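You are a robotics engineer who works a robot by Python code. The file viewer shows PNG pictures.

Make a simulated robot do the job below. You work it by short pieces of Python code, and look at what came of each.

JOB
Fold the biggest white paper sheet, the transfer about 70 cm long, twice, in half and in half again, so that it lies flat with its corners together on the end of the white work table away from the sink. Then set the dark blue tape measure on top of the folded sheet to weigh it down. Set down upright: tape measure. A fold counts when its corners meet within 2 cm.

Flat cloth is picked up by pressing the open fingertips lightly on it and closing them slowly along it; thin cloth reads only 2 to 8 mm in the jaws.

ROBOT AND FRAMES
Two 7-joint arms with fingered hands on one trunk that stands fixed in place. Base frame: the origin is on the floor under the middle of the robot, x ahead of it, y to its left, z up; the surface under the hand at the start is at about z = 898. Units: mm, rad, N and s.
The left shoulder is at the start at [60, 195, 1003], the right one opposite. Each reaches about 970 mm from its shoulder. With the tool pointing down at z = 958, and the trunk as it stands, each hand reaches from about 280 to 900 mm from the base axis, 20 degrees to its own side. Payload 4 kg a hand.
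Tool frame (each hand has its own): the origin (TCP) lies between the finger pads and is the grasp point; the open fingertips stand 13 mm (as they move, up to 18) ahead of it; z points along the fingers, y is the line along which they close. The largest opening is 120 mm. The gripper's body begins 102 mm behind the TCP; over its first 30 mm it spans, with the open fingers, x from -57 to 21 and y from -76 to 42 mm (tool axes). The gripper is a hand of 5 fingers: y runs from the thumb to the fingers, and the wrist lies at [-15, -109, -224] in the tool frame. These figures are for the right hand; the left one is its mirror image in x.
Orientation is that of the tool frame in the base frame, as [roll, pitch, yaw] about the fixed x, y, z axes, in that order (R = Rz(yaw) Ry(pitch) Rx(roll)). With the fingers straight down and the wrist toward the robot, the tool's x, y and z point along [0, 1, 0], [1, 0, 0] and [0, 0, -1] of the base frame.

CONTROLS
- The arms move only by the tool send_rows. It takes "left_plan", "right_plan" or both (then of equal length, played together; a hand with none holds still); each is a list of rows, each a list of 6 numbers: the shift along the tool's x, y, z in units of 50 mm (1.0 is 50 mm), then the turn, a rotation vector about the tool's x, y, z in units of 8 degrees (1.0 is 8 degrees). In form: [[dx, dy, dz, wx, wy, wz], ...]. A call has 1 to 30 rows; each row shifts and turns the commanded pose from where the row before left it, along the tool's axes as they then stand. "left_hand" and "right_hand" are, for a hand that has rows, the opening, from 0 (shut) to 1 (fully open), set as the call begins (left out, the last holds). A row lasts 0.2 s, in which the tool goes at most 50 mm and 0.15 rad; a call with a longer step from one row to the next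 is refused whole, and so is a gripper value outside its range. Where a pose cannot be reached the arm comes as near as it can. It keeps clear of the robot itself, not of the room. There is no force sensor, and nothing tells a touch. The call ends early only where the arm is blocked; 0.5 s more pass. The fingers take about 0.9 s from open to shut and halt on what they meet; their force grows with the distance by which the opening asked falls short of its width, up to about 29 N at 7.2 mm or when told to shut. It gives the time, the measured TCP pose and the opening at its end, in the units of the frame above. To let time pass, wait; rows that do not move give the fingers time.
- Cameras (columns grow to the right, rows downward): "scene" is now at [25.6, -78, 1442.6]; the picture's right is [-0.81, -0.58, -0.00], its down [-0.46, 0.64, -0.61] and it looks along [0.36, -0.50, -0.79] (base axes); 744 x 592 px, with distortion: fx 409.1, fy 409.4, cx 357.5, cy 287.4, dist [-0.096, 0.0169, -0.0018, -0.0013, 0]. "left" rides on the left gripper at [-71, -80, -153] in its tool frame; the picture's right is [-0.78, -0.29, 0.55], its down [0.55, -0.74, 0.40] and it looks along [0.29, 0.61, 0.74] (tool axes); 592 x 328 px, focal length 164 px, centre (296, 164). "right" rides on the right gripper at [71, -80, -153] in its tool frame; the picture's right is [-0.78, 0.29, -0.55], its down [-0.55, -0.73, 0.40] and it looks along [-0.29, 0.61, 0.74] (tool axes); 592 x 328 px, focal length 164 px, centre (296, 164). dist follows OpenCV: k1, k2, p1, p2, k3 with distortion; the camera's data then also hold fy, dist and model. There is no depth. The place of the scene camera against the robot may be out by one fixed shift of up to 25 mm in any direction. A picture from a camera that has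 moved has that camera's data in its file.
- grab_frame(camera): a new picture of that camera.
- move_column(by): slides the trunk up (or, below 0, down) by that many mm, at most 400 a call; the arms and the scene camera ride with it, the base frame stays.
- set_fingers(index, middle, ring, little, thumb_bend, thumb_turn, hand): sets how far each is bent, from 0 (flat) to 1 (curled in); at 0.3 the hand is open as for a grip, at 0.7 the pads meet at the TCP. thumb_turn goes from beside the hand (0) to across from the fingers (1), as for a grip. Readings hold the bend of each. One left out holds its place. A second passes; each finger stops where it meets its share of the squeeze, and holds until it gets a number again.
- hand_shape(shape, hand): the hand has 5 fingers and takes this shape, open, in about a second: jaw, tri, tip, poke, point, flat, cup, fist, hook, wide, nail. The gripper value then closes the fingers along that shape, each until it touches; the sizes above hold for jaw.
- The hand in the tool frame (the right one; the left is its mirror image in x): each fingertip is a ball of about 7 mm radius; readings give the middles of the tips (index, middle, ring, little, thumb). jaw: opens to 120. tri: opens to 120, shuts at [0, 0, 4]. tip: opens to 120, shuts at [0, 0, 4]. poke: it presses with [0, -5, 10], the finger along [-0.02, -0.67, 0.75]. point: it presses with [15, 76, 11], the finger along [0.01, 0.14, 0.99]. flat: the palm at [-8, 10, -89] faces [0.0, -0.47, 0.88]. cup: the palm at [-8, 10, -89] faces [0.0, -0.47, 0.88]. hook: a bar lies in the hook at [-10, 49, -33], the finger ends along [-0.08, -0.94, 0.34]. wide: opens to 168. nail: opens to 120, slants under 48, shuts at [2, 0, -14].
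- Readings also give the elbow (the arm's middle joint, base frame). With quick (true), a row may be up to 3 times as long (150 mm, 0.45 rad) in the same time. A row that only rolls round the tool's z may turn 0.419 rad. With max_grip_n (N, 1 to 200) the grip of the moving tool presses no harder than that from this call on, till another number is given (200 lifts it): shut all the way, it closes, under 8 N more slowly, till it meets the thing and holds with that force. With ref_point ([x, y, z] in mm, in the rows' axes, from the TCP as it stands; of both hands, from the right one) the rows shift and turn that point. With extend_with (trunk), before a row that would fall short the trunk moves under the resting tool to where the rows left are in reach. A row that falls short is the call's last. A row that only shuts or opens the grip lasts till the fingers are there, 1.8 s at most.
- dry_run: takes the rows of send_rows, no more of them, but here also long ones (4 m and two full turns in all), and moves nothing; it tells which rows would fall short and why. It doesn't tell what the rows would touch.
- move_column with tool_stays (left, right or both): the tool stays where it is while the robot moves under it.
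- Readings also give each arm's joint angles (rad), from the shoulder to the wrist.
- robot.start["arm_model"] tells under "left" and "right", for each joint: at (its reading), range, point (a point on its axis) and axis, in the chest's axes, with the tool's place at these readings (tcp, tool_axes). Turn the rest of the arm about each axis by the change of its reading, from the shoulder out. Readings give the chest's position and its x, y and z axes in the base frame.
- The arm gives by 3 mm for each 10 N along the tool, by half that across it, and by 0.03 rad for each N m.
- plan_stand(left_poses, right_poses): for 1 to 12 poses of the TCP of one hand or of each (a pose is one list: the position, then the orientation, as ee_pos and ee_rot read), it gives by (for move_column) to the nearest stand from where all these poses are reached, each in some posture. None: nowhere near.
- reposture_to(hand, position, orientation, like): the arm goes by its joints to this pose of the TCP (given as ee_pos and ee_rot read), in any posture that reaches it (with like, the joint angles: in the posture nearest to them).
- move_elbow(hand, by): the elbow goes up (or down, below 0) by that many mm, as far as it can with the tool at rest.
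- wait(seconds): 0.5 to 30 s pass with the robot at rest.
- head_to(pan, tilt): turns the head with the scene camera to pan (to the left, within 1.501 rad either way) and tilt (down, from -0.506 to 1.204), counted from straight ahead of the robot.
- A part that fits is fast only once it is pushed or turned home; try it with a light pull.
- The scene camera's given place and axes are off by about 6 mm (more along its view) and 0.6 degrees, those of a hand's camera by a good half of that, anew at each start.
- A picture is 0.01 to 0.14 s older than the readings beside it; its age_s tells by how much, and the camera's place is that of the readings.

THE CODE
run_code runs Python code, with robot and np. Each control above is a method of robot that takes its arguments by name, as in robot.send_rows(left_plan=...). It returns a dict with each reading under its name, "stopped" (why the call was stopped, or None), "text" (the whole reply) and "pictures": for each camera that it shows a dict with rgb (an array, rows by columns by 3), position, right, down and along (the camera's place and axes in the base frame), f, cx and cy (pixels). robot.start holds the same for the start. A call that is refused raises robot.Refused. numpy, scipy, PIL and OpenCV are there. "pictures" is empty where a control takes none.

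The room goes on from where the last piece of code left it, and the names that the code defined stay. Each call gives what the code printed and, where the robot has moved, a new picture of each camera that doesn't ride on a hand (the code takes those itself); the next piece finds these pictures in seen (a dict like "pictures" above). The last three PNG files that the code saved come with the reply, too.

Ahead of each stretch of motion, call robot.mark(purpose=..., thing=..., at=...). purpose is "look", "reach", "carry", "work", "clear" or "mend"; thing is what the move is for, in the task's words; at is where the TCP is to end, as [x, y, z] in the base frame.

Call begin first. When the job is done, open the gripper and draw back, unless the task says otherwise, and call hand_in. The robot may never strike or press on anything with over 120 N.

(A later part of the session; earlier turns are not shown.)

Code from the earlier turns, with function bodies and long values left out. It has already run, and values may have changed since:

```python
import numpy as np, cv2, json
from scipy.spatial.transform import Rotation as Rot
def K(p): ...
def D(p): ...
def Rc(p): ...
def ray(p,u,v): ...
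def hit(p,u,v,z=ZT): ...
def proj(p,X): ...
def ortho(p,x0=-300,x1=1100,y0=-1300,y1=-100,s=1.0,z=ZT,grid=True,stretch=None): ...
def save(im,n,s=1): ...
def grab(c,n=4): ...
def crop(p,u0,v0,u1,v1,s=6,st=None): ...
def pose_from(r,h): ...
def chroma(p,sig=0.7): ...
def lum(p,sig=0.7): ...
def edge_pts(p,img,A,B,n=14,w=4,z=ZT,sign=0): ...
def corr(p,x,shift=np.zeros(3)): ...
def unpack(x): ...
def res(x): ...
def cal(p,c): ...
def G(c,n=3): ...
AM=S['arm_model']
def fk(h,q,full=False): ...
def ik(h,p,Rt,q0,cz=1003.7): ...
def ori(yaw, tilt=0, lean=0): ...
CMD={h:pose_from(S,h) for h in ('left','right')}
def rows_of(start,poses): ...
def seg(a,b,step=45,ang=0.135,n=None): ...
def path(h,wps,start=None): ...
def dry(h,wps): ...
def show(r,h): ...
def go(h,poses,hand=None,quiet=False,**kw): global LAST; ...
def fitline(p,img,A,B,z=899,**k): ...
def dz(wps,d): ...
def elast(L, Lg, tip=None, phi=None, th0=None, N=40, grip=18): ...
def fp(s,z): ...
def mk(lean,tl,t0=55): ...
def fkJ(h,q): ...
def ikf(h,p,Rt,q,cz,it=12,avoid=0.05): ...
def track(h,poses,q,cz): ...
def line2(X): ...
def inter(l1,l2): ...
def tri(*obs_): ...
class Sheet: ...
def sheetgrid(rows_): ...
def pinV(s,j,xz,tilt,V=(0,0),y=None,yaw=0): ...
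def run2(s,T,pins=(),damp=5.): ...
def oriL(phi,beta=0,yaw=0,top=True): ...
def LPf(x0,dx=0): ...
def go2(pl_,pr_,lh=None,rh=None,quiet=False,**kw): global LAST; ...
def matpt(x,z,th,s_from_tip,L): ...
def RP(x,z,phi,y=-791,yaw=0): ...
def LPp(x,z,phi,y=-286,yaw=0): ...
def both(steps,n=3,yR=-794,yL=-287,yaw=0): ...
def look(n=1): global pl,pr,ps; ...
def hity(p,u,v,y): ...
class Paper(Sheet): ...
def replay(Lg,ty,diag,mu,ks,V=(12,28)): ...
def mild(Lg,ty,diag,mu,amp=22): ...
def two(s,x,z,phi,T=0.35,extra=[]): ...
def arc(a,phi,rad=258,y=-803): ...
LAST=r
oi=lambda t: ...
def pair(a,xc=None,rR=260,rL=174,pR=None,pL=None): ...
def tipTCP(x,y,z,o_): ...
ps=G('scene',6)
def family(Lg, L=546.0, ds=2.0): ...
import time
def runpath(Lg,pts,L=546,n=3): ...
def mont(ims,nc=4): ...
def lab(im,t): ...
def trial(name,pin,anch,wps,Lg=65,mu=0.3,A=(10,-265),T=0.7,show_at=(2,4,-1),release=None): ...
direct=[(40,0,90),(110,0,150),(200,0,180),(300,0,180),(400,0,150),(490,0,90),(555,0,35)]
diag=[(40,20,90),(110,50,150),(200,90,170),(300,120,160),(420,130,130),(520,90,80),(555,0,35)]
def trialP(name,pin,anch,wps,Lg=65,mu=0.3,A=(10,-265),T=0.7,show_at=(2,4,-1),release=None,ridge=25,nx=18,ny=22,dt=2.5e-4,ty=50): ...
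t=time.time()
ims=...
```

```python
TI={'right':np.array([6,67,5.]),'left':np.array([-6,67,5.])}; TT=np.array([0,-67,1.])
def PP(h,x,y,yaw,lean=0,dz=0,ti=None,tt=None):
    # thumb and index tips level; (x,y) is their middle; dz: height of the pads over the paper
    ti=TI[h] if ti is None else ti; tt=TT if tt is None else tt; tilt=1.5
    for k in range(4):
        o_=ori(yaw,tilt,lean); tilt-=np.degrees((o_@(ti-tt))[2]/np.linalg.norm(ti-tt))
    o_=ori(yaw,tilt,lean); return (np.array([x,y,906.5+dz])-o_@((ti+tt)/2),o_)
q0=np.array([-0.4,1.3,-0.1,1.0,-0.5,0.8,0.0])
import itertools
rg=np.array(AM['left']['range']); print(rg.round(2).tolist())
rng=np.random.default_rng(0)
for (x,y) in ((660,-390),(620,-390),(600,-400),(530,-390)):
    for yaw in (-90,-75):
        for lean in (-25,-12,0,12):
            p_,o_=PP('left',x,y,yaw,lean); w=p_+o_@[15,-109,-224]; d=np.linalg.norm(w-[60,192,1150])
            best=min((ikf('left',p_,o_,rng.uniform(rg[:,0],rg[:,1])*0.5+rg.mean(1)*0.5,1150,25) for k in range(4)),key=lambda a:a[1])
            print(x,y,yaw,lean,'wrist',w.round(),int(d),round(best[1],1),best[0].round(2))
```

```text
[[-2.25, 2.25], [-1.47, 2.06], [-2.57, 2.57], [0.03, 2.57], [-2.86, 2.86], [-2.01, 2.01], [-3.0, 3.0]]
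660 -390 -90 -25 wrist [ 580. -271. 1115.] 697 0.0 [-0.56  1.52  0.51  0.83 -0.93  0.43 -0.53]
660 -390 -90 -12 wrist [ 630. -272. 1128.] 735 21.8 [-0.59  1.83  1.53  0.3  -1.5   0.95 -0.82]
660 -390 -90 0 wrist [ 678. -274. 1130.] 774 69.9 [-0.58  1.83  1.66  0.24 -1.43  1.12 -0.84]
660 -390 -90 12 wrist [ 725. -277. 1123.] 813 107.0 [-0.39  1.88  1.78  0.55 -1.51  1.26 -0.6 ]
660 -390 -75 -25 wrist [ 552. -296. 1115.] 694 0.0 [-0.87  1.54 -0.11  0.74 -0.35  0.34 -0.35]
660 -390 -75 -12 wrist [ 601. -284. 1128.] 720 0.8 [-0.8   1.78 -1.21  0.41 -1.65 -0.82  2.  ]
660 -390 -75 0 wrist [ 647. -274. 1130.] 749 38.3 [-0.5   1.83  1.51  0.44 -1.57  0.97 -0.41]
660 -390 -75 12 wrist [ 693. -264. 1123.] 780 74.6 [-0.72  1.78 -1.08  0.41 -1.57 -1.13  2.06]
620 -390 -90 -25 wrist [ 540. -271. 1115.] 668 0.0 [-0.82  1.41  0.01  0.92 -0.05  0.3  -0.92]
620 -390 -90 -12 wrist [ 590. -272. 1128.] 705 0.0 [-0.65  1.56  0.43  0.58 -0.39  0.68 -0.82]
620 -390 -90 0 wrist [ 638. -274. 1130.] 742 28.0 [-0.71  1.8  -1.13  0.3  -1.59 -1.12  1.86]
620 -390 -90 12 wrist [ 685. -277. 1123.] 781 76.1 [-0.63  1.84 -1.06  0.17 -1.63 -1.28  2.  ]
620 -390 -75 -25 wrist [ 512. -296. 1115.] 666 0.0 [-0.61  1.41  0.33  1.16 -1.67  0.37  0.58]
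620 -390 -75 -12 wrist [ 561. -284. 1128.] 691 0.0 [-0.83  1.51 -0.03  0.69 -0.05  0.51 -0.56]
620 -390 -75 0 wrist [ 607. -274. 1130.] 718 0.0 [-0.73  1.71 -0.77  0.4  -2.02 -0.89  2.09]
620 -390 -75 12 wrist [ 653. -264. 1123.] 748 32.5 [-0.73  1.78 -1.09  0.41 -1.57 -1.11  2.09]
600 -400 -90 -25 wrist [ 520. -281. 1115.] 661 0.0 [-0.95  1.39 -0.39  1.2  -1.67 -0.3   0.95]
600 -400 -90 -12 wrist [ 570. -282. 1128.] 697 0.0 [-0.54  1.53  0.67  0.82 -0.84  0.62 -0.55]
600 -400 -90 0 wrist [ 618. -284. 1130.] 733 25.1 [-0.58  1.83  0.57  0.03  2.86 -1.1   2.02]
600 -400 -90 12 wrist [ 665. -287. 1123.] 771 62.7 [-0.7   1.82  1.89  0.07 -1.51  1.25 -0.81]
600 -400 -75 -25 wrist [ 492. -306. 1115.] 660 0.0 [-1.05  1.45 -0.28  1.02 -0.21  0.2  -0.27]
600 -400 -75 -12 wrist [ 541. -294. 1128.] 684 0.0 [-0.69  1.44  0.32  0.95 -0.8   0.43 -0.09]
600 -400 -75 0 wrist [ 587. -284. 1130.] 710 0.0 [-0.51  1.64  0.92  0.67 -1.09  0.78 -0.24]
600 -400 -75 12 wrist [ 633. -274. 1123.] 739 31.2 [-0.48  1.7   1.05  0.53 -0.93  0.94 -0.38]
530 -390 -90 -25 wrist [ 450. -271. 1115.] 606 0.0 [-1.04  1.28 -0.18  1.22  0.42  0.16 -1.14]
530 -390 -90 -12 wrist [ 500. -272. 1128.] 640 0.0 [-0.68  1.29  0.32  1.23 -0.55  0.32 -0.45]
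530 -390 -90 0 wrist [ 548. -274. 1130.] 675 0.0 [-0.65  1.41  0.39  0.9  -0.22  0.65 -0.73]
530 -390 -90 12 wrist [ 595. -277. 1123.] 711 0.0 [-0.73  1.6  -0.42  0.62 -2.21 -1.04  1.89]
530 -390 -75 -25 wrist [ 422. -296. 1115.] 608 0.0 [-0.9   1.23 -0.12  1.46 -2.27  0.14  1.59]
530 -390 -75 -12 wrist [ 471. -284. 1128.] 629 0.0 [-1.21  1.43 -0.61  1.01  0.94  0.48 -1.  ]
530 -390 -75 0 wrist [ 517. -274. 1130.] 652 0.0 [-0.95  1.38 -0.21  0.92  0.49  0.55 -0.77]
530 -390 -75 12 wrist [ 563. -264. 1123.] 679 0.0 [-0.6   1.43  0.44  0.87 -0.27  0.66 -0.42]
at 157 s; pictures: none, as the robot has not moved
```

```python
tgt=PP('left',688,-395,-90,-33,dz=0)
R_a=CMD['left'][1]; R_b=tgt[1]
rv=Rot.from_matrix(R_a.T@R_b).as_rotvec(); print(np.degrees(rv).round(),np.degrees(np.linalg.norm(rv)))
def slerp(Ra,Rb,t): return Ra@Rot.from_rotvec(Rot.from_matrix(Ra.T@Rb).as_rotvec()*t).as_matrix()
for t_ in (0,0.25,0.5,0.75,1): 
    o_=slerp(R_a,R_b,t_); print(t_,'y',o_[:,1].round(2),'z',o_[:,2].round(2))
wl=[(np.array([520,-235,965.]),slerp(R_a,R_b,0.25)),(np.array([580,-275,1005.]),slerp(R_a,R_b,0.55)),(np.array([645,-345,990.]),slerp(R_a,R_b,0.85)),PP('left',678,-388,-90,-33,dz=40)]
qL=np.array(LAST['left_joint angles'])
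P=path('left',wl+[tgt]+[PP('left',600,-385,-89,-12),PP('left',515,-375,-88,8)])
out=track('left',P,qL,1150)
for (q,e,pts),p_ in zip(out,P): print(p_[0].round(),round(e,1),q.round(2))
r=robot.dry_run(left_plan=rows_of(CMD['left'],P[:30])); print(len(P),r['text'])
```

```text
[  83. -120.  -95.] 174.757323425454
0 y [-0.21 -0.   -0.98] z [-0.6  -0.79  0.13]
0.25 y [-0.66 -0.17 -0.73] z [-0.02 -0.97  0.23]
0.5 y [-0.78 -0.52 -0.34] z [ 0.55 -0.84  0.  ]
0.75 y [-0.52 -0.86 -0.02] z [ 0.78 -0.46 -0.43]
1 y [ 0.   -1.    0.05] z [ 0.54 -0.04 -0.84]
[ 482. -228.  928.] 0.0 [-0.39  1.33 -0.06  1.09  0.8   1.36  1.18]
[ 490. -229.  935.] 0.0 [-0.37  1.31 -0.05  1.12  0.85  1.35  1.26]
[ 497. -231.  943.] 0.0 [-0.36  1.29 -0.05  1.16  0.91  1.34  1.34]
[ 505. -232.  950.] 0.0 [-0.34  1.27 -0.04  1.2   0.97  1.31  1.41]
[ 512. -234.  958.] 0.0 [-0.33  1.24 -0.04  1.24  1.03  1.29  1.48]
[ 520. -235.  965.] 0.0 [-0.32  1.21 -0.03  1.29  1.09  1.25  1.55]
[ 529. -241.  971.] 0.0 [-0.32  1.19 -0.03  1.33  1.15  1.21  1.63]
[ 537. -246.  976.] 0.0 [-0.32  1.16 -0.02  1.37  1.22  1.16  1.71]
[ 546. -252.  982.] 0.0 [-0.32  1.14 -0.01  1.4   1.29  1.11  1.78]
[ 554. -258.  988.] 0.0 [-0.33  1.11 -0.    1.44  1.36  1.05  1.86]
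[ 563. -264.  994.] 0.0 [-0.34  1.09  0.01  1.47  1.43  0.99  1.94]
[ 571. -269.  999.] 0.0 [-0.36  1.06  0.02  1.49  1.49  0.92  2.02]
[ 580. -275. 1005.] 0.0 [-0.38  1.04  0.02  1.51  1.55  0.85  2.11]
[ 589. -285. 1003.] 0.0 [-0.4   1.04  0.03  1.5   1.62  0.77  2.19]
[ 599. -295. 1001.] 0.0 [-0.43  1.04  0.04  1.48  1.67  0.68  2.29]
[ 608. -305.  999.] 0.0 [-0.46  1.05  0.04  1.45  1.71  0.59  2.4 ]
[ 617. -315.  996.] 0.0 [-0.5   1.06  0.04  1.4   1.72  0.5   2.54]
[ 626. -325.  994.] 0.0 [-0.55  1.08  0.04  1.34  1.68  0.4   2.74]
[ 636. -335.  992.] 8.6 [-0.61  1.11  0.    1.26  1.57  0.31  3.  ]
31 left hand would fall short: row 20, 21, 22, 23, 24, 25, 26, 27, 28, 29, 30 (row 20: joint 7 at its end (1 is at the shoulder); short by 13.0 mm and 0.122 rad; another posture of the arm reaches the last pose; with extend_with the robot looks for a place from which the rows are in reach)
left fingertips at the last pose, as now bent (base frame): [[548.0, -404.0, 906.0], [557.0, -366.0, 966.0], [572.0, -363.0, 975.0], [585.0, -361.0, 982.0], [546.0, -347.0, 905.0]]
at 157 s; pictures: scene
```

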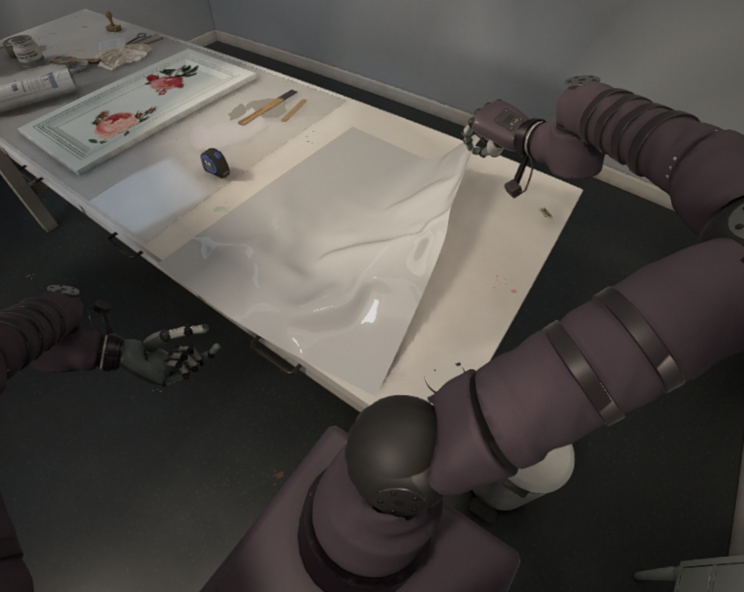

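```python
pre=PP('left',680,-390,-90,-33,dz=45)
qT,e,_=ikf('left',*pre,np.array([-0.7,1.45,0.2,0.85,-0.3,0.3,-0.7]),1150,30); print(qT.round(2),e)
Os=[]
for t_ in np.linspace(0,1,9):
    a,b,J,pts=fkJ('left',qL+(qT-qL)*t_); Os.append(b); print(round(t_,2),(a+[0.5,-1,1150]).round(),'y',b[:,1].round(2),'z',b[:,2].round(2))
```

```text
[-0.75  1.44  0.11  0.8  -0.4   0.31 -0.76] 3.4693117685644956e-13
0.0 [ 476. -223.  919.] y [-0.2  -0.   -0.98] z [-0.6  -0.79  0.12]
0.12 [ 480. -231.  896.] y [ 0.12 -0.05 -0.99] z [-0.74 -0.67 -0.06]
0.25 [ 493. -239.  876.] y [ 0.41 -0.16 -0.9 ] z [-0.81 -0.52 -0.28]
0.38 [ 515. -248.  861.] y [ 0.62 -0.32 -0.72] z [-0.78 -0.34 -0.52]
0.5 [ 545. -261.  855.] y [ 0.71 -0.51 -0.49] z [-0.65 -0.18 -0.74]
0.62 [ 581. -281.  859.] y [ 0.66 -0.7  -0.26] z [-0.41 -0.05 -0.91]
0.75 [ 619. -308.  876.] y [ 0.5  -0.86 -0.07] z [-0.1   0.02 -0.99]
0.88 [ 655. -345.  909.] y [ 0.27 -0.96  0.04] z [ 0.23  0.03 -0.97]
1.0 [ 681. -390.  956.] y [-0.   -1.    0.05] z [ 0.54 -0.04 -0.84]
at 157 s; pictures: none, as the robot has not moved
```

```python
wl=[(np.array([505,-228,955.]),Os[2]),(np.array([555,-250,985.]),Os[4]),(np.array([622,-315,988.]),Os[6]),pre]
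P=path('left',[w+(45,0.145) for w in wl])
rest=[tgt,PP('left',600,-385,-89,-12),PP('left',515,-375,-88,8)]
print(len(P))
r=dry('left',P[1::2]+[pre]+rest)
out=track('left',P+path('left',rest,start=pre),qL,1150)
print(len(out),[o[0].round(2).tolist() for o in out[::4]],out[-1][1])
r=dry('right',[RP(180,205,62,y=-788),RP(100,200,64,y=-780)])
```

```text
24
every row is in reach
left fingertips at the last pose, as now bent (base frame): [[519.0, -401.0, 906.0], [535.0, -363.0, 964.0], [551.0, -360.0, 972.0], [565.0, -359.0, 977.0], [517.0, -344.0, 905.0]]
32 [[-0.44, 1.33, -0.07, 1.04, 0.71, 1.35, 1.03], [-0.53, 1.26, -0.1, 1.01, 0.56, 1.25, 0.74], [-0.62, 1.23, -0.11, 0.93, 0.4, 1.16, 0.43], [-0.7, 1.23, -0.11, 0.87, 0.25, 1.01, 0.1], [-0.76, 1.3, -0.09, 0.76, 0.11, 0.85, -0.24], [-0.82, 1.38, -0.08, 0.74, -0.01, 0.57, -0.61], [-0.79, 1.52, -0.0, 0.66, -0.13, 0.35, -0.94], [-0.74, 1.45, 0.14, 0.75, -0.02, 0.58, -0.9]] 2.0691316789454157e-13
every row is in reach
right fingertips at the last pose, as now bent (base frame): [[104.0, -780.0, 1098.0], [66.0, -750.0, 1158.0], [58.0, -759.0, 1172.0], [52.0, -769.0, 1181.0], [91.0, -780.0, 1094.0]]
at 157 s; pictures: scene
```

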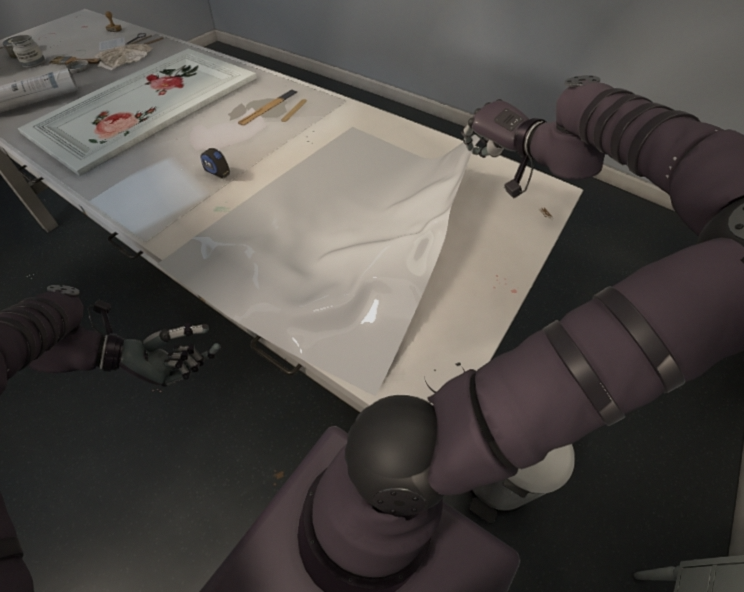

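```python
robot.mark(purpose='reach',thing='white paper sheet: hold down its lower half near the right edge',at=[688,-395,907])
r=go('left',P,hand=1.0)
ft=np.array(r['left_fingertips']); TIl,TTl=ft[0],ft[4]; print(TIl,TTl)
err=np.array(r['left_ee_pos'])-CMD['left'][0]; print('err',err)
if not r['stopped']:
    tg=PP('left',688,-395,-90,-33,dz=-2.0,ti=TIl,tt=TTl); tg=(tg[0]-[0,0,err[2]],tg[1])
    mid=(tg[0]+[0,0,10],tg[1])
    r=go('left',path('left',[mid+(20,),tg+(6,)]))
look(4)
save(ortho(ps,0,950,-1150,-200,1.2,stretch=(60,200)),'o.png')
```

```text
left t 163.4 pos [681.6, -388.1, 957.8] cmd [ 680.9 -389.8  955.6] rot err [ 0.23 -0.1  -0.34] w 116.7 stopped None
  bend [0.3, 0.93, 0.95, 0.96, 0.26, 0.97] q [-0.803, 1.435, -0.01, 0.777, -0.141, 0.321, -0.911] elbow [306.0, -41.4, 1252.2] chest z 1152.7
  tips [[(684.1), (-455.8), (956.8)], [(658.5), (-377.5), (1008.9)], [(665.8), (-375.1), (1025.7)], [(672.8), (-373.0), (1039.4)], [(681.0), (-321.7), (954.2)]]
[-0.7 67.6  4.7] [ -0.3 -66.5   0.2]
err [0.7179 1.6952 2.1551]
left t 164.8 pos [686.6, -390.9, 908.1] cmd [ 687.1 -394.4  904.7] rot err [ 0.06 -0.02 -0.37] w 116.7 stopped None
  bend [0.3, 0.93, 0.95, 0.96, 0.25, 0.97] q [-0.778, 1.567, 0.009, 0.649, -0.187, 0.328, -0.908] elbow [308.4, -49.0, 1203.9] chest z 1152.8
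  tips [[(689.0), (-458.6), (906.0)], [(663.5), (-381.2), (959.4)], [(670.8), (-379.0), (976.2)], [(677.7), (-377.2), (990.0)], [(688.0), (-323.0), (905.7)]]
at 165 s; pictures: scene, h.png, o.png
```

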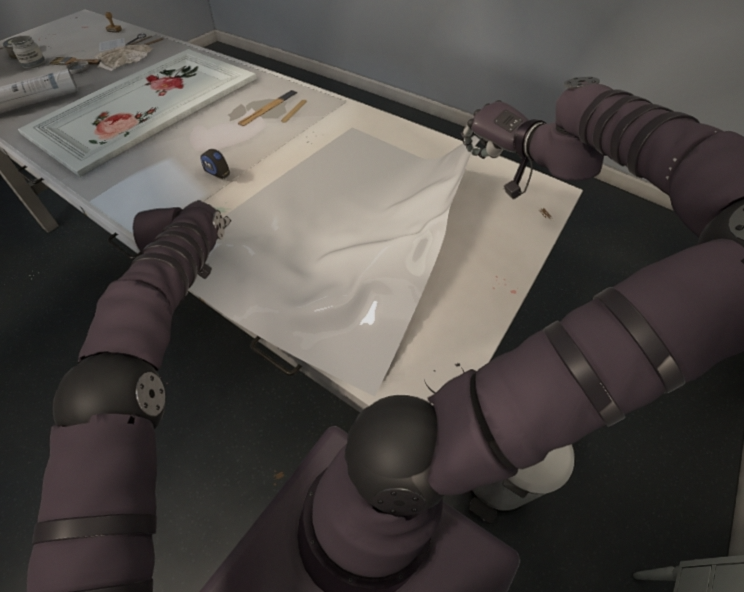

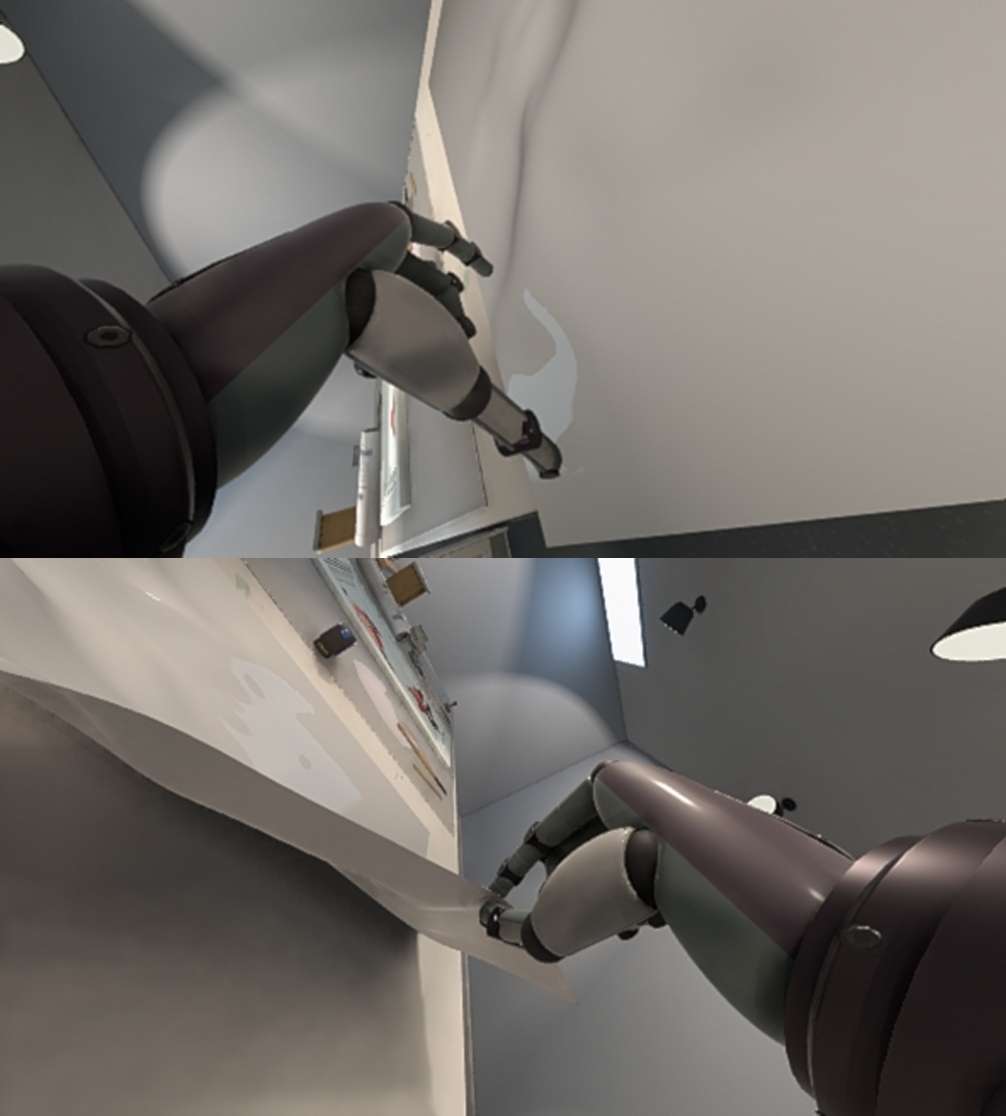

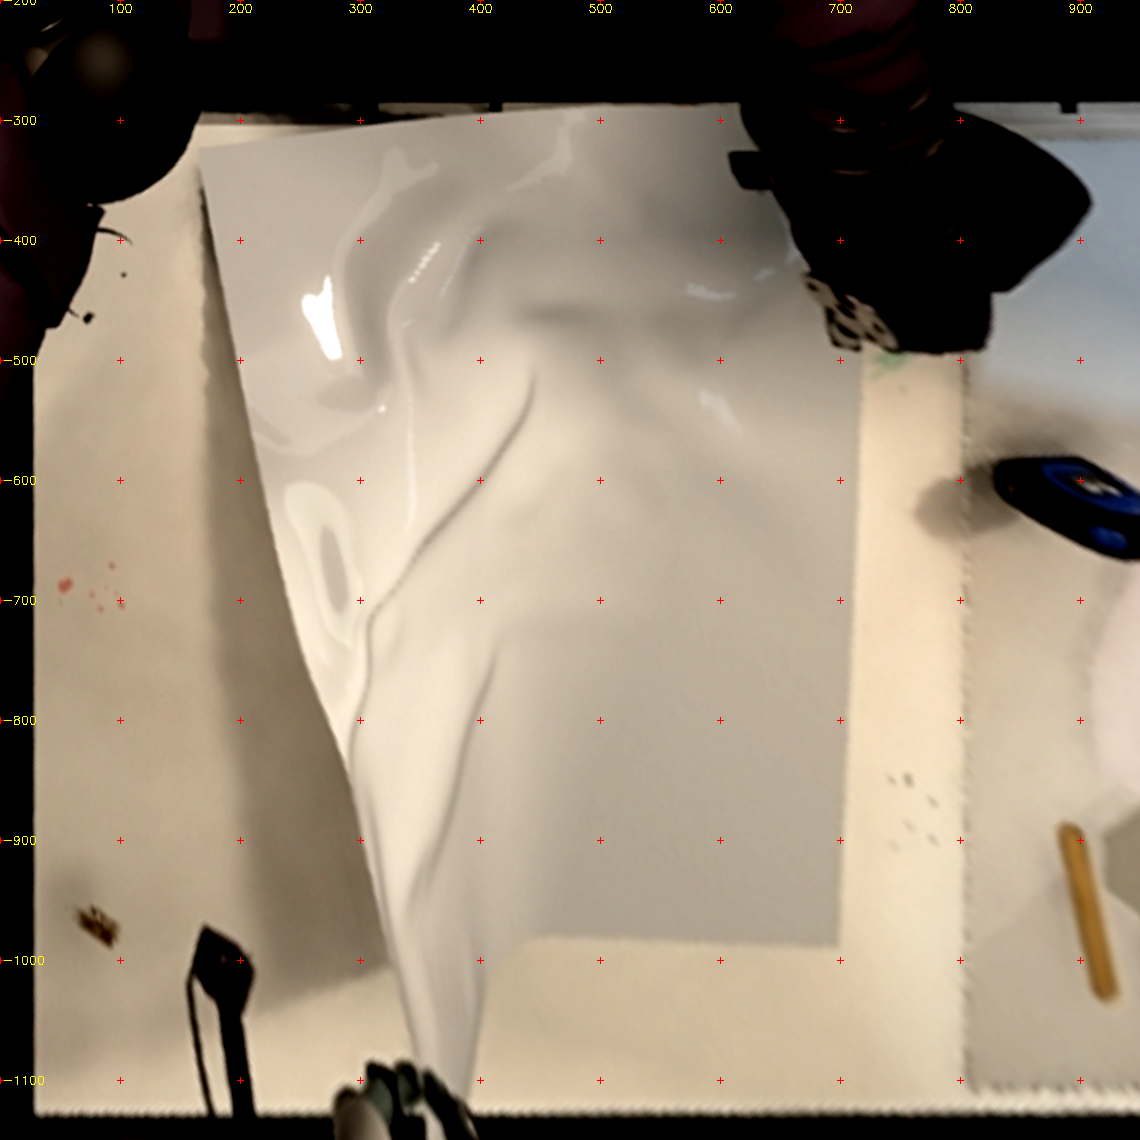

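```python
def PL_(x,y,yaw,lean,dz): return PP('left',x,y,yaw,lean,dz=dz,ti=TIl,tt=TTl)
n=10; PLs=[PL_(688,-395,-90,-33,-5.5)]; PRs=[CMD['right']]
for k in range(1,n+1):
    s=k/n; s=0.5*s+0.5*(3*s*s-2*s**3)
    PLs.append(PL_(688-186*s,-395+2*s,-90+2.0*s,-33+41*s,-5.5+0.7*s))
    PRs.append(RP(258-158*s,208-10*s,62+4*s,y=-795-10*s))
r=robot.dry_run(left_plan=rows_of(CMD['left'],PLs),right_plan=rows_of(CMD['right'],PRs)); print(r['text'][:200])
if 'every row' in r['text']:
    robot.mark(purpose='work',thing='white paper sheet: slide it into reach for the first fold',at=[502,-393,905])
    go2(PLs,PRs)
    look(4)
    save(ortho(ps,-100,850,-1150,-200,1.2,stretch=(60,200)),'o.png')
```

```text
every row is in reach
left fingertips at the last pose, as now bent (base frame): [[505.0, -458.0, 902.0], [520.0, -380.0, 959.0], [536.0, -378.0, 967.0], [550.0, -376.0, 972.0], [502.0, -323.0, 901.0
left t 167.6 pos [503.7, -390.9, 906.4] cmd [ 502.8 -392.3  904. ] rot err [-0.23  0.1  -0.21] w 113.8 stopped None
  bend [0.3, 0.93, 0.95, 0.96, 0.11, 0.97] q [-0.705, 1.398, 0.257, 0.873, 0.087, 0.714, -0.805] elbow [321.9, -20.8, 1259.5] chest z 1154.0
  tips [[(505.0), (-458.6), (904.3)], [(519.6), (-380.1), (960.1)], [(536.1), (-377.6), (968.1)], [(550.3), (-375.5), (973.9)], [(499.4), (-321.4), (905.4)]]
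right t 167.6 pos [99.1, -801.0, 1099.7] cmd [  98.4 -802.8 1100.6] rot err [-0.01  0.3   0.22] w 0.3 stopped None
  bend [0.7, 1.0, 1.0, 1.0, 0.7, 1.0] q [-0.246, -0.763, -1.421, 1.602, 0.358, 0.714, -1.998] elbow [-161.4, -372.4, 1365.2] chest z 1154.0
  tips [[(104.7), (-804.1), (1095.1)], [(68.4), (-773.9), (1157.0)], [(60.7), (-783.1), (1170.4)], [(55.2), (-792.4), (1180.9)], [(92.2), (-802.8), (1092.4)]]
at 168 s; pictures: scene, h.png, o.png
```

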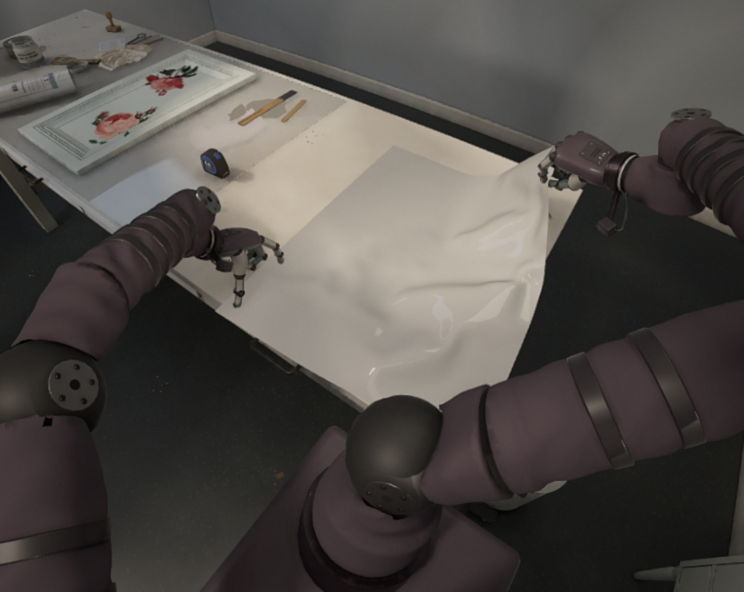

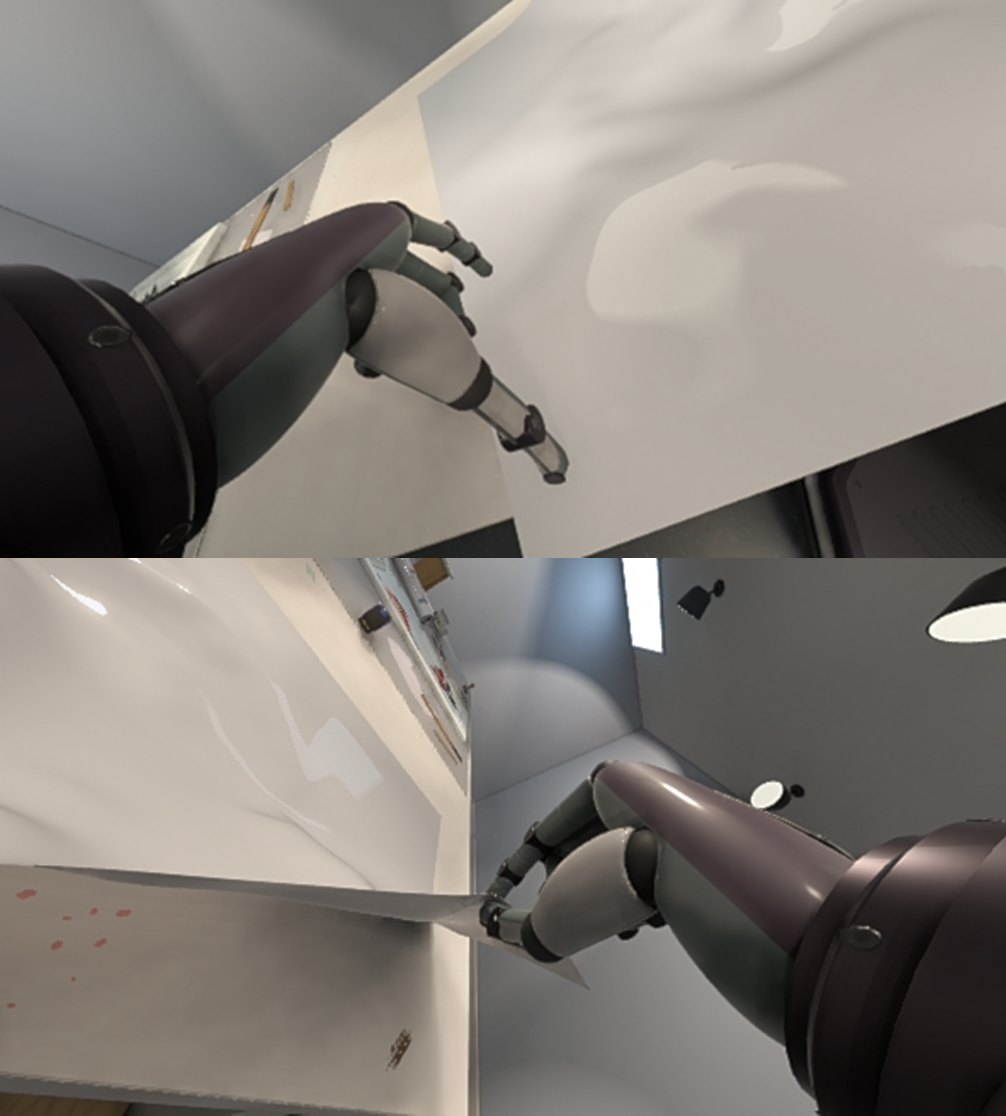

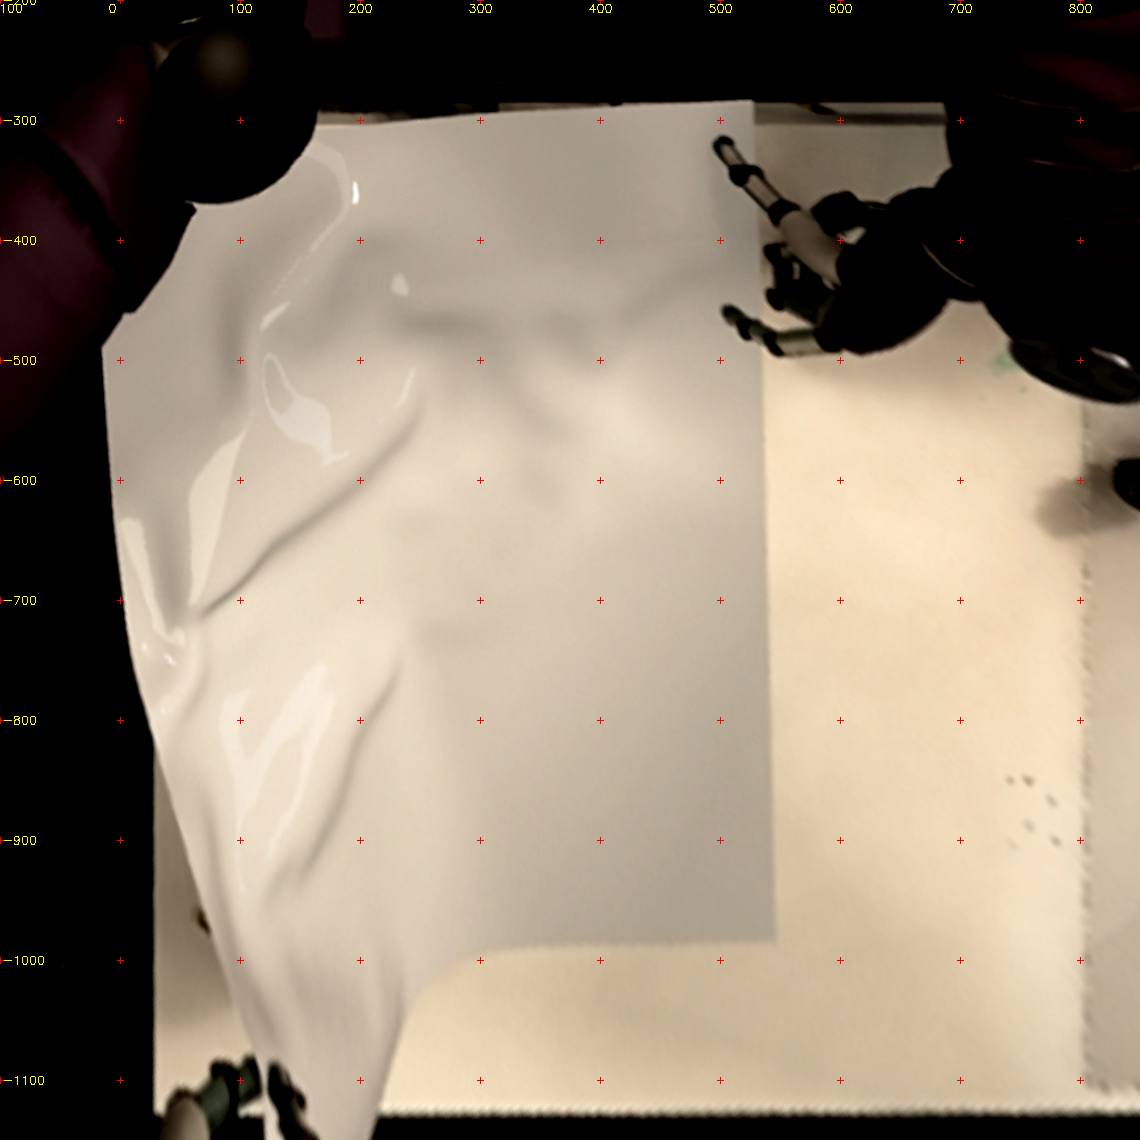

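```python
wr=[RP(150,195,80,y=-798),RP(200,188,96,y=-792),RP(250,183,108,y=-790),RP(300,176,118,y=-792)]
end=[RP(400,145,125,y=-802),RP(475,92,122,y=-811),RP(515,45,118,y=-814),RP(522,25,116,y=-814),RP(545,50,112,y=-814)]
r=dry('right',wr+end)
if 'every row' in r['text'] or True:
    robot.mark(purpose='work',thing='white paper sheet: first fold, carry the left edge over',at=[300,-792,1075])
    go('right',path('right',[w+(25,0.12) for w in wr]))
    look(4)
    save(crop(ps,180,90,600,430,3,st=(60,210)),'a.png')
```

```text
every row is in reach
right fingertips at the last pose, as now bent (base frame): [[547.0, -814.0, 944.0], [566.0, -784.0, 1013.0], [571.0, -793.0, 1028.0], [575.0, -803.0, 1039.0], [537.0, -814.0, 951.0]]
right t 173.1 pos [303.0, -788.4, 1076.5] cmd [ 301.8 -789.8 1078.4] rot err [ 0.27  0.34 -0.24] w 0.3 stopped None
  bend [0.7, 1.0, 1.0, 1.0, 0.7, 1.0] q [-1.401, -0.295, -2.162, 1.66, -0.869, 0.717, -0.696] elbow [71.7, -427.9, 1421.1] chest z 1152.2
  tips [[(303.1), (-789.1), (1070.1)], [(329.6), (-761.4), (1135.8)], [(335.6), (-770.6), (1150.0)], [(340.6), (-779.8), (1160.8)], [(294.8), (-792.9), (1078.8)]]
at 173 s; pictures: scene, h.png, a.png
```

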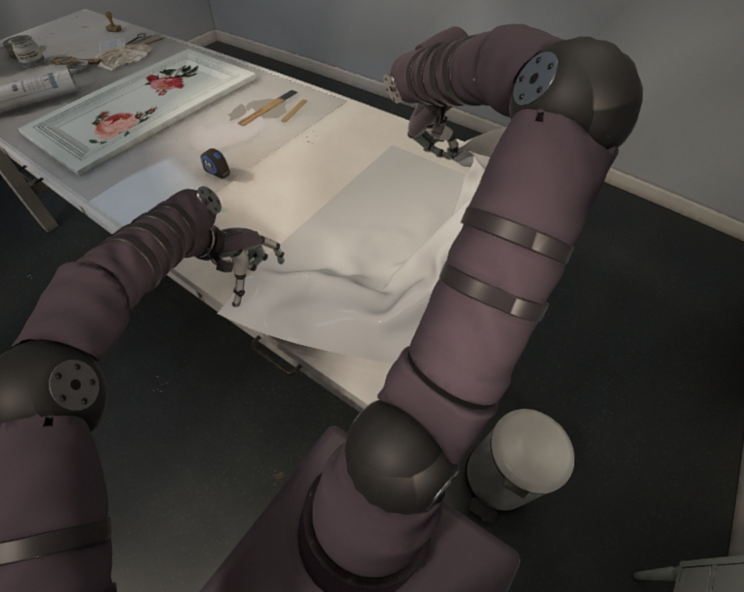

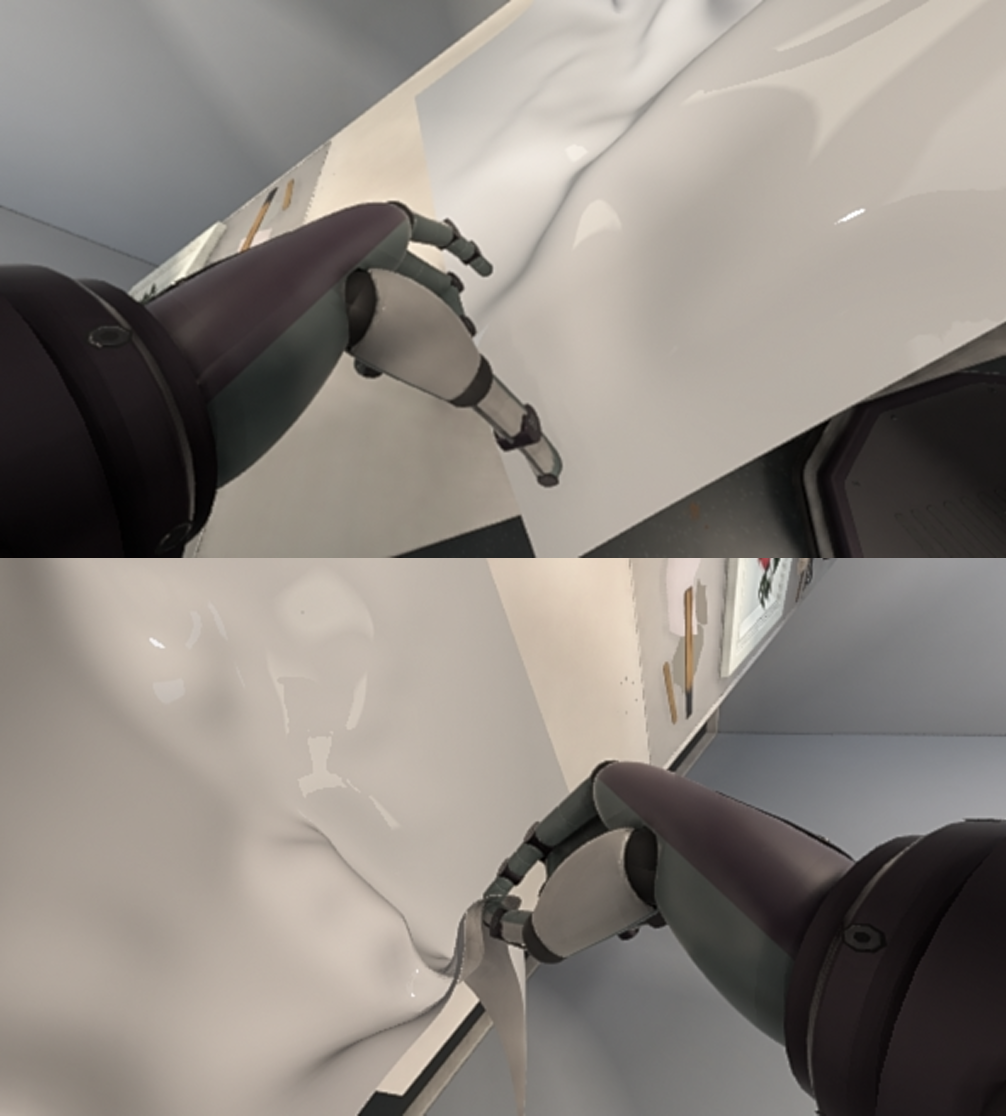

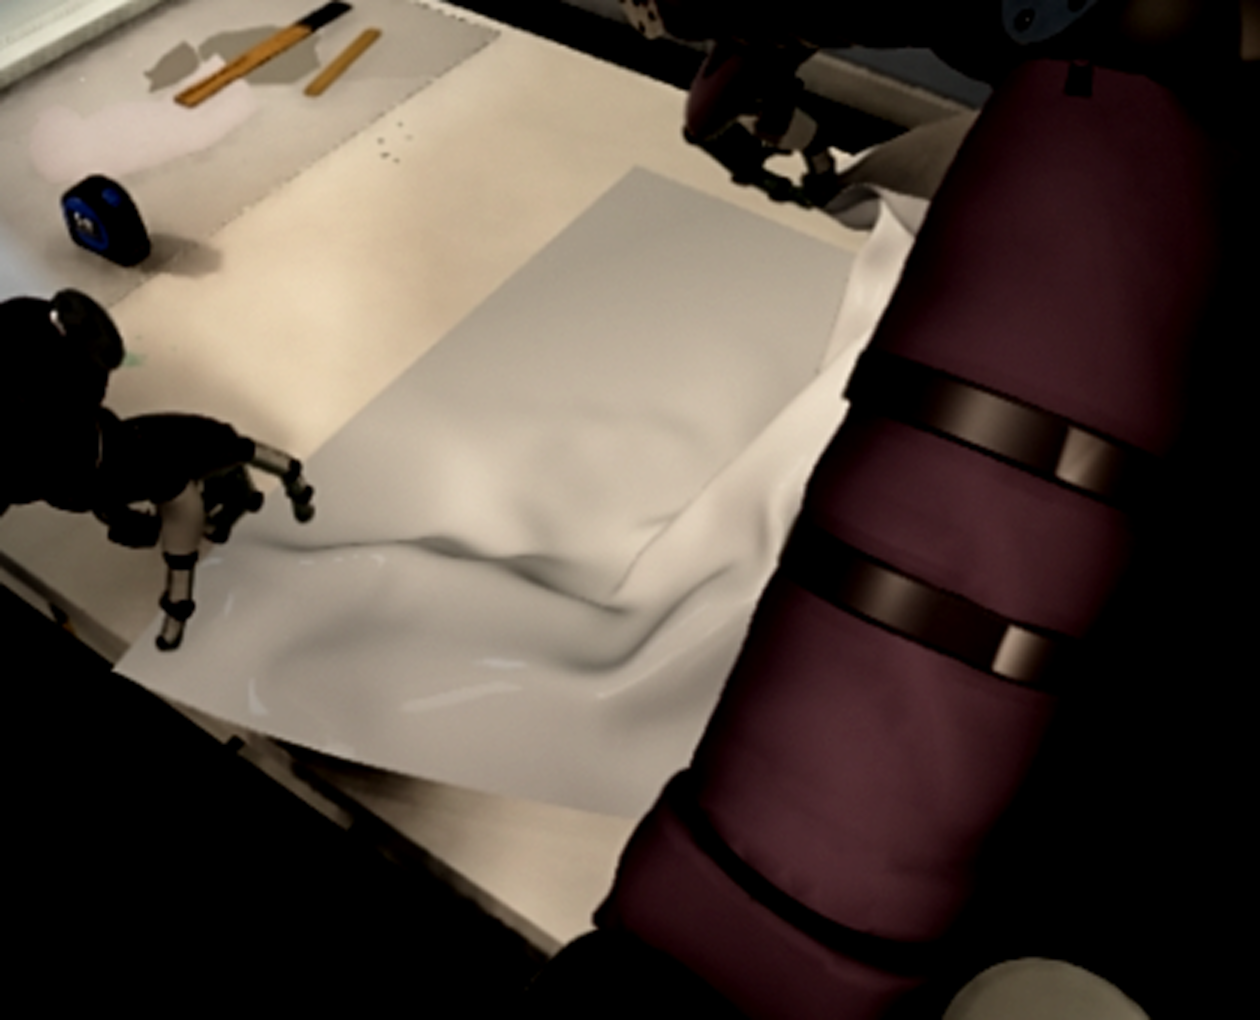

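```python
robot.mark(purpose='look',thing='white paper sheet: flap hidden by the elbow',at=[302,-790,1078])
r=robot.move_elbow(hand='right',by=-170); LAST=r; print(r['text'][:150]); show(r,'right')
look(4)
save(crop(ps,180,90,600,430,3,st=(60,210)),'a.png')
```

```text
clock: 175.6
left_ee_pos: [504.5, -389.9, 910.0]
left_ee_rot: [3.114, 0.14, 0.034]
left_width: 112.2
left_shape: tip
left_bend: [0.3, 0.93, 0.95, 0.96
right t 175.6 pos [303.0, -788.0, 1076.7] cmd [ 301.8 -789.8 1078.4] rot err [ 0.18  0.32 -0.17] w 0.3 stopped None
  bend [0.7, 1.0, 1.0, 1.0, 0.7, 1.0] q [-1.143, -0.96, -1.332, 1.712, -1.641, 1.332, -0.452] elbow [-24.3, -519.1, 1258.0] chest z 1155.0
  tips [[(303.1), (-788.7), (1070.3)], [(329.5), (-761.0), (1136.0)], [(335.5), (-770.2), (1150.3)], [(340.5), (-779.4), (1161.0)], [(294.8), (-792.5), (1078.9)]]
at 176 s; pictures: scene, h.png, a.png
```

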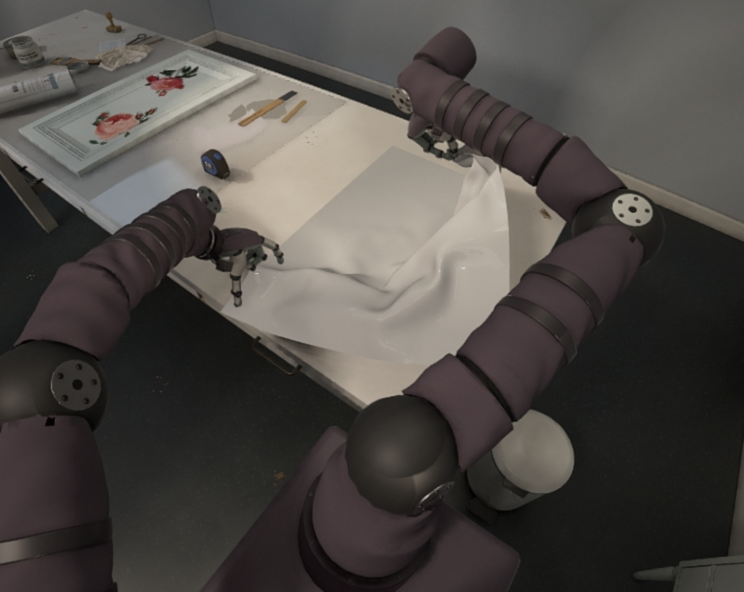

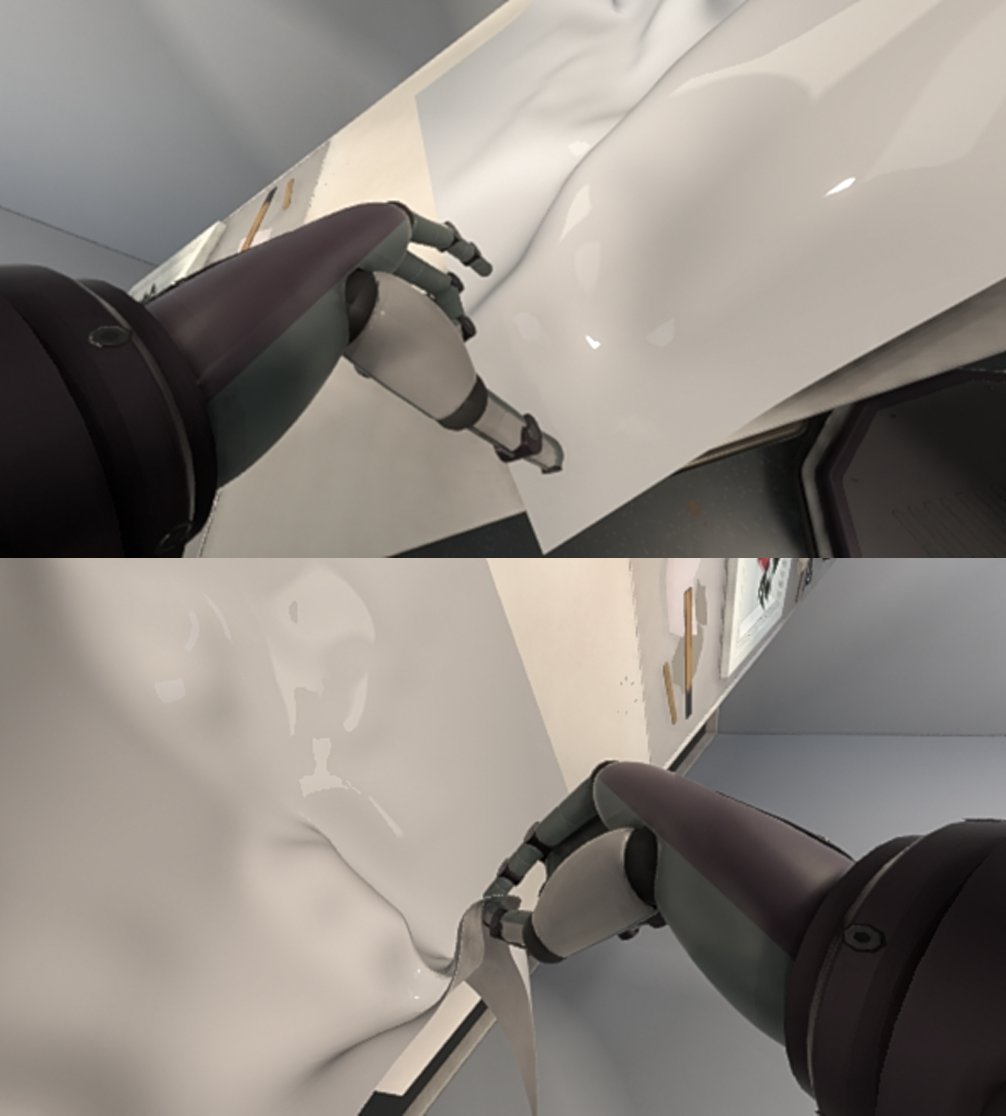

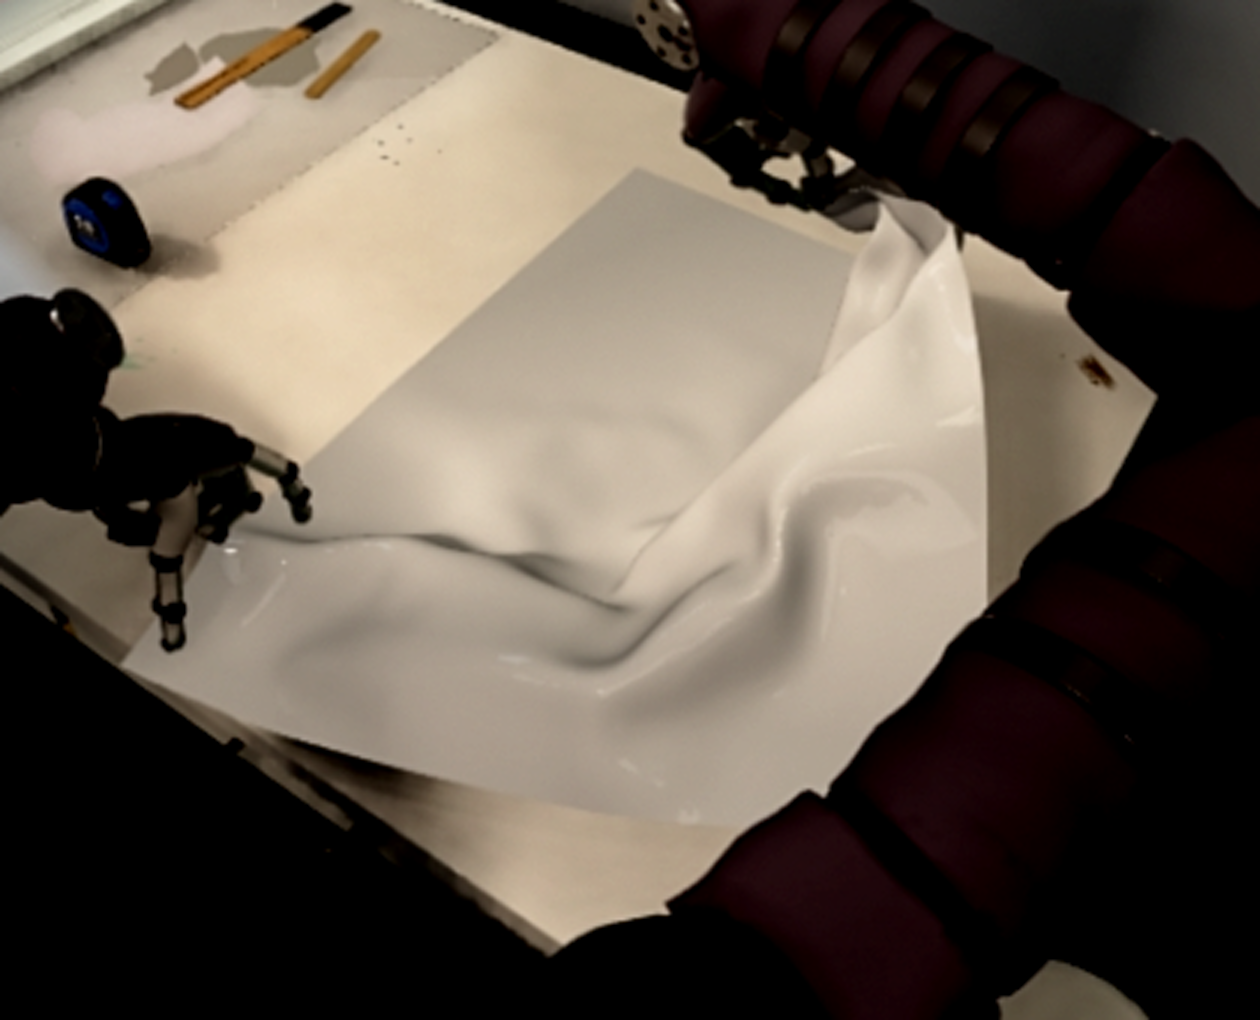

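```python
wr=[RP(250,186,104,y=-792),RP(200,192,88,y=-796),RP(140,195,72,y=-803),RP(80,168,58,y=-812),RP(25,92,45,y=-822),RP(0,22,32,y=-827)]
r=dry('right',wr)
if 'every row' in r['text']:
    robot.mark(purpose='mend',thing='white paper sheet: lay it flat again after it rucked',at=[0,-827,921])
    go('right',path('right',[w+(35,0.13) for w in wr]))
    show(LAST,'left')
    look(4)
    save(ortho(ps,-100,850,-1150,-200,1.2,stretch=(90,215)),'o.png')
```

```text
every row is in reach
right fingertips at the last pose, as now bent (base frame): [[3.0, -825.0, 922.0], [-61.0, -796.0, 953.0], [-75.0, -805.0, 960.0], [-85.0, -815.0, 966.0], [-7.0, -828.0, 914.0]]
right t 182.9 pos [-3.7, -822.2, 922.8] cmd [  -3.3 -824.8  923.1] rot err [0.28 0.08 0.43] w 0.3 stopped None
  bend [0.71, 1.0, 1.0, 1.0, 0.7, 1.0] q [-0.545, -1.478, -1.607, 1.051, 0.386, 1.208, -2.26] elbow [-221.1, -405.4, 1113.4] chest z 1156.2
  tips [[(1.7), (-823.2), (920.6)], [(-60.9), (-794.8), (953.3)], [(-74.8), (-804.0), (960.2)], [(-85.3), (-813.2), (965.8)], [(-5.9), (-825.6), (911.1)]]
left t 182.9 pos [503.6, -390.5, 907.2] cmd [ 502.8 -392.3  904. ] rot err [ 0.29  0.1  -0.21] w 112.2 stopped None
  bend [0.3, 0.93, 0.95, 0.96, 0.34, 1.0] q [-0.721, 1.407, 0.223, 0.855, 0.127, 0.724, -0.819] elbow [320.9, -20.6, 1259.6] chest z 1156.2
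  tips [[(504.2), (-458.4), (904.4)], [(519.5), (-380.2), (961.0)], [(536.0), (-377.8), (969.0)], [(550.3), (-375.8), (974.8)], [(498.4), (-325.1), (904.7)]]
at 183 s; pictures: scene, h.png, o.png
```

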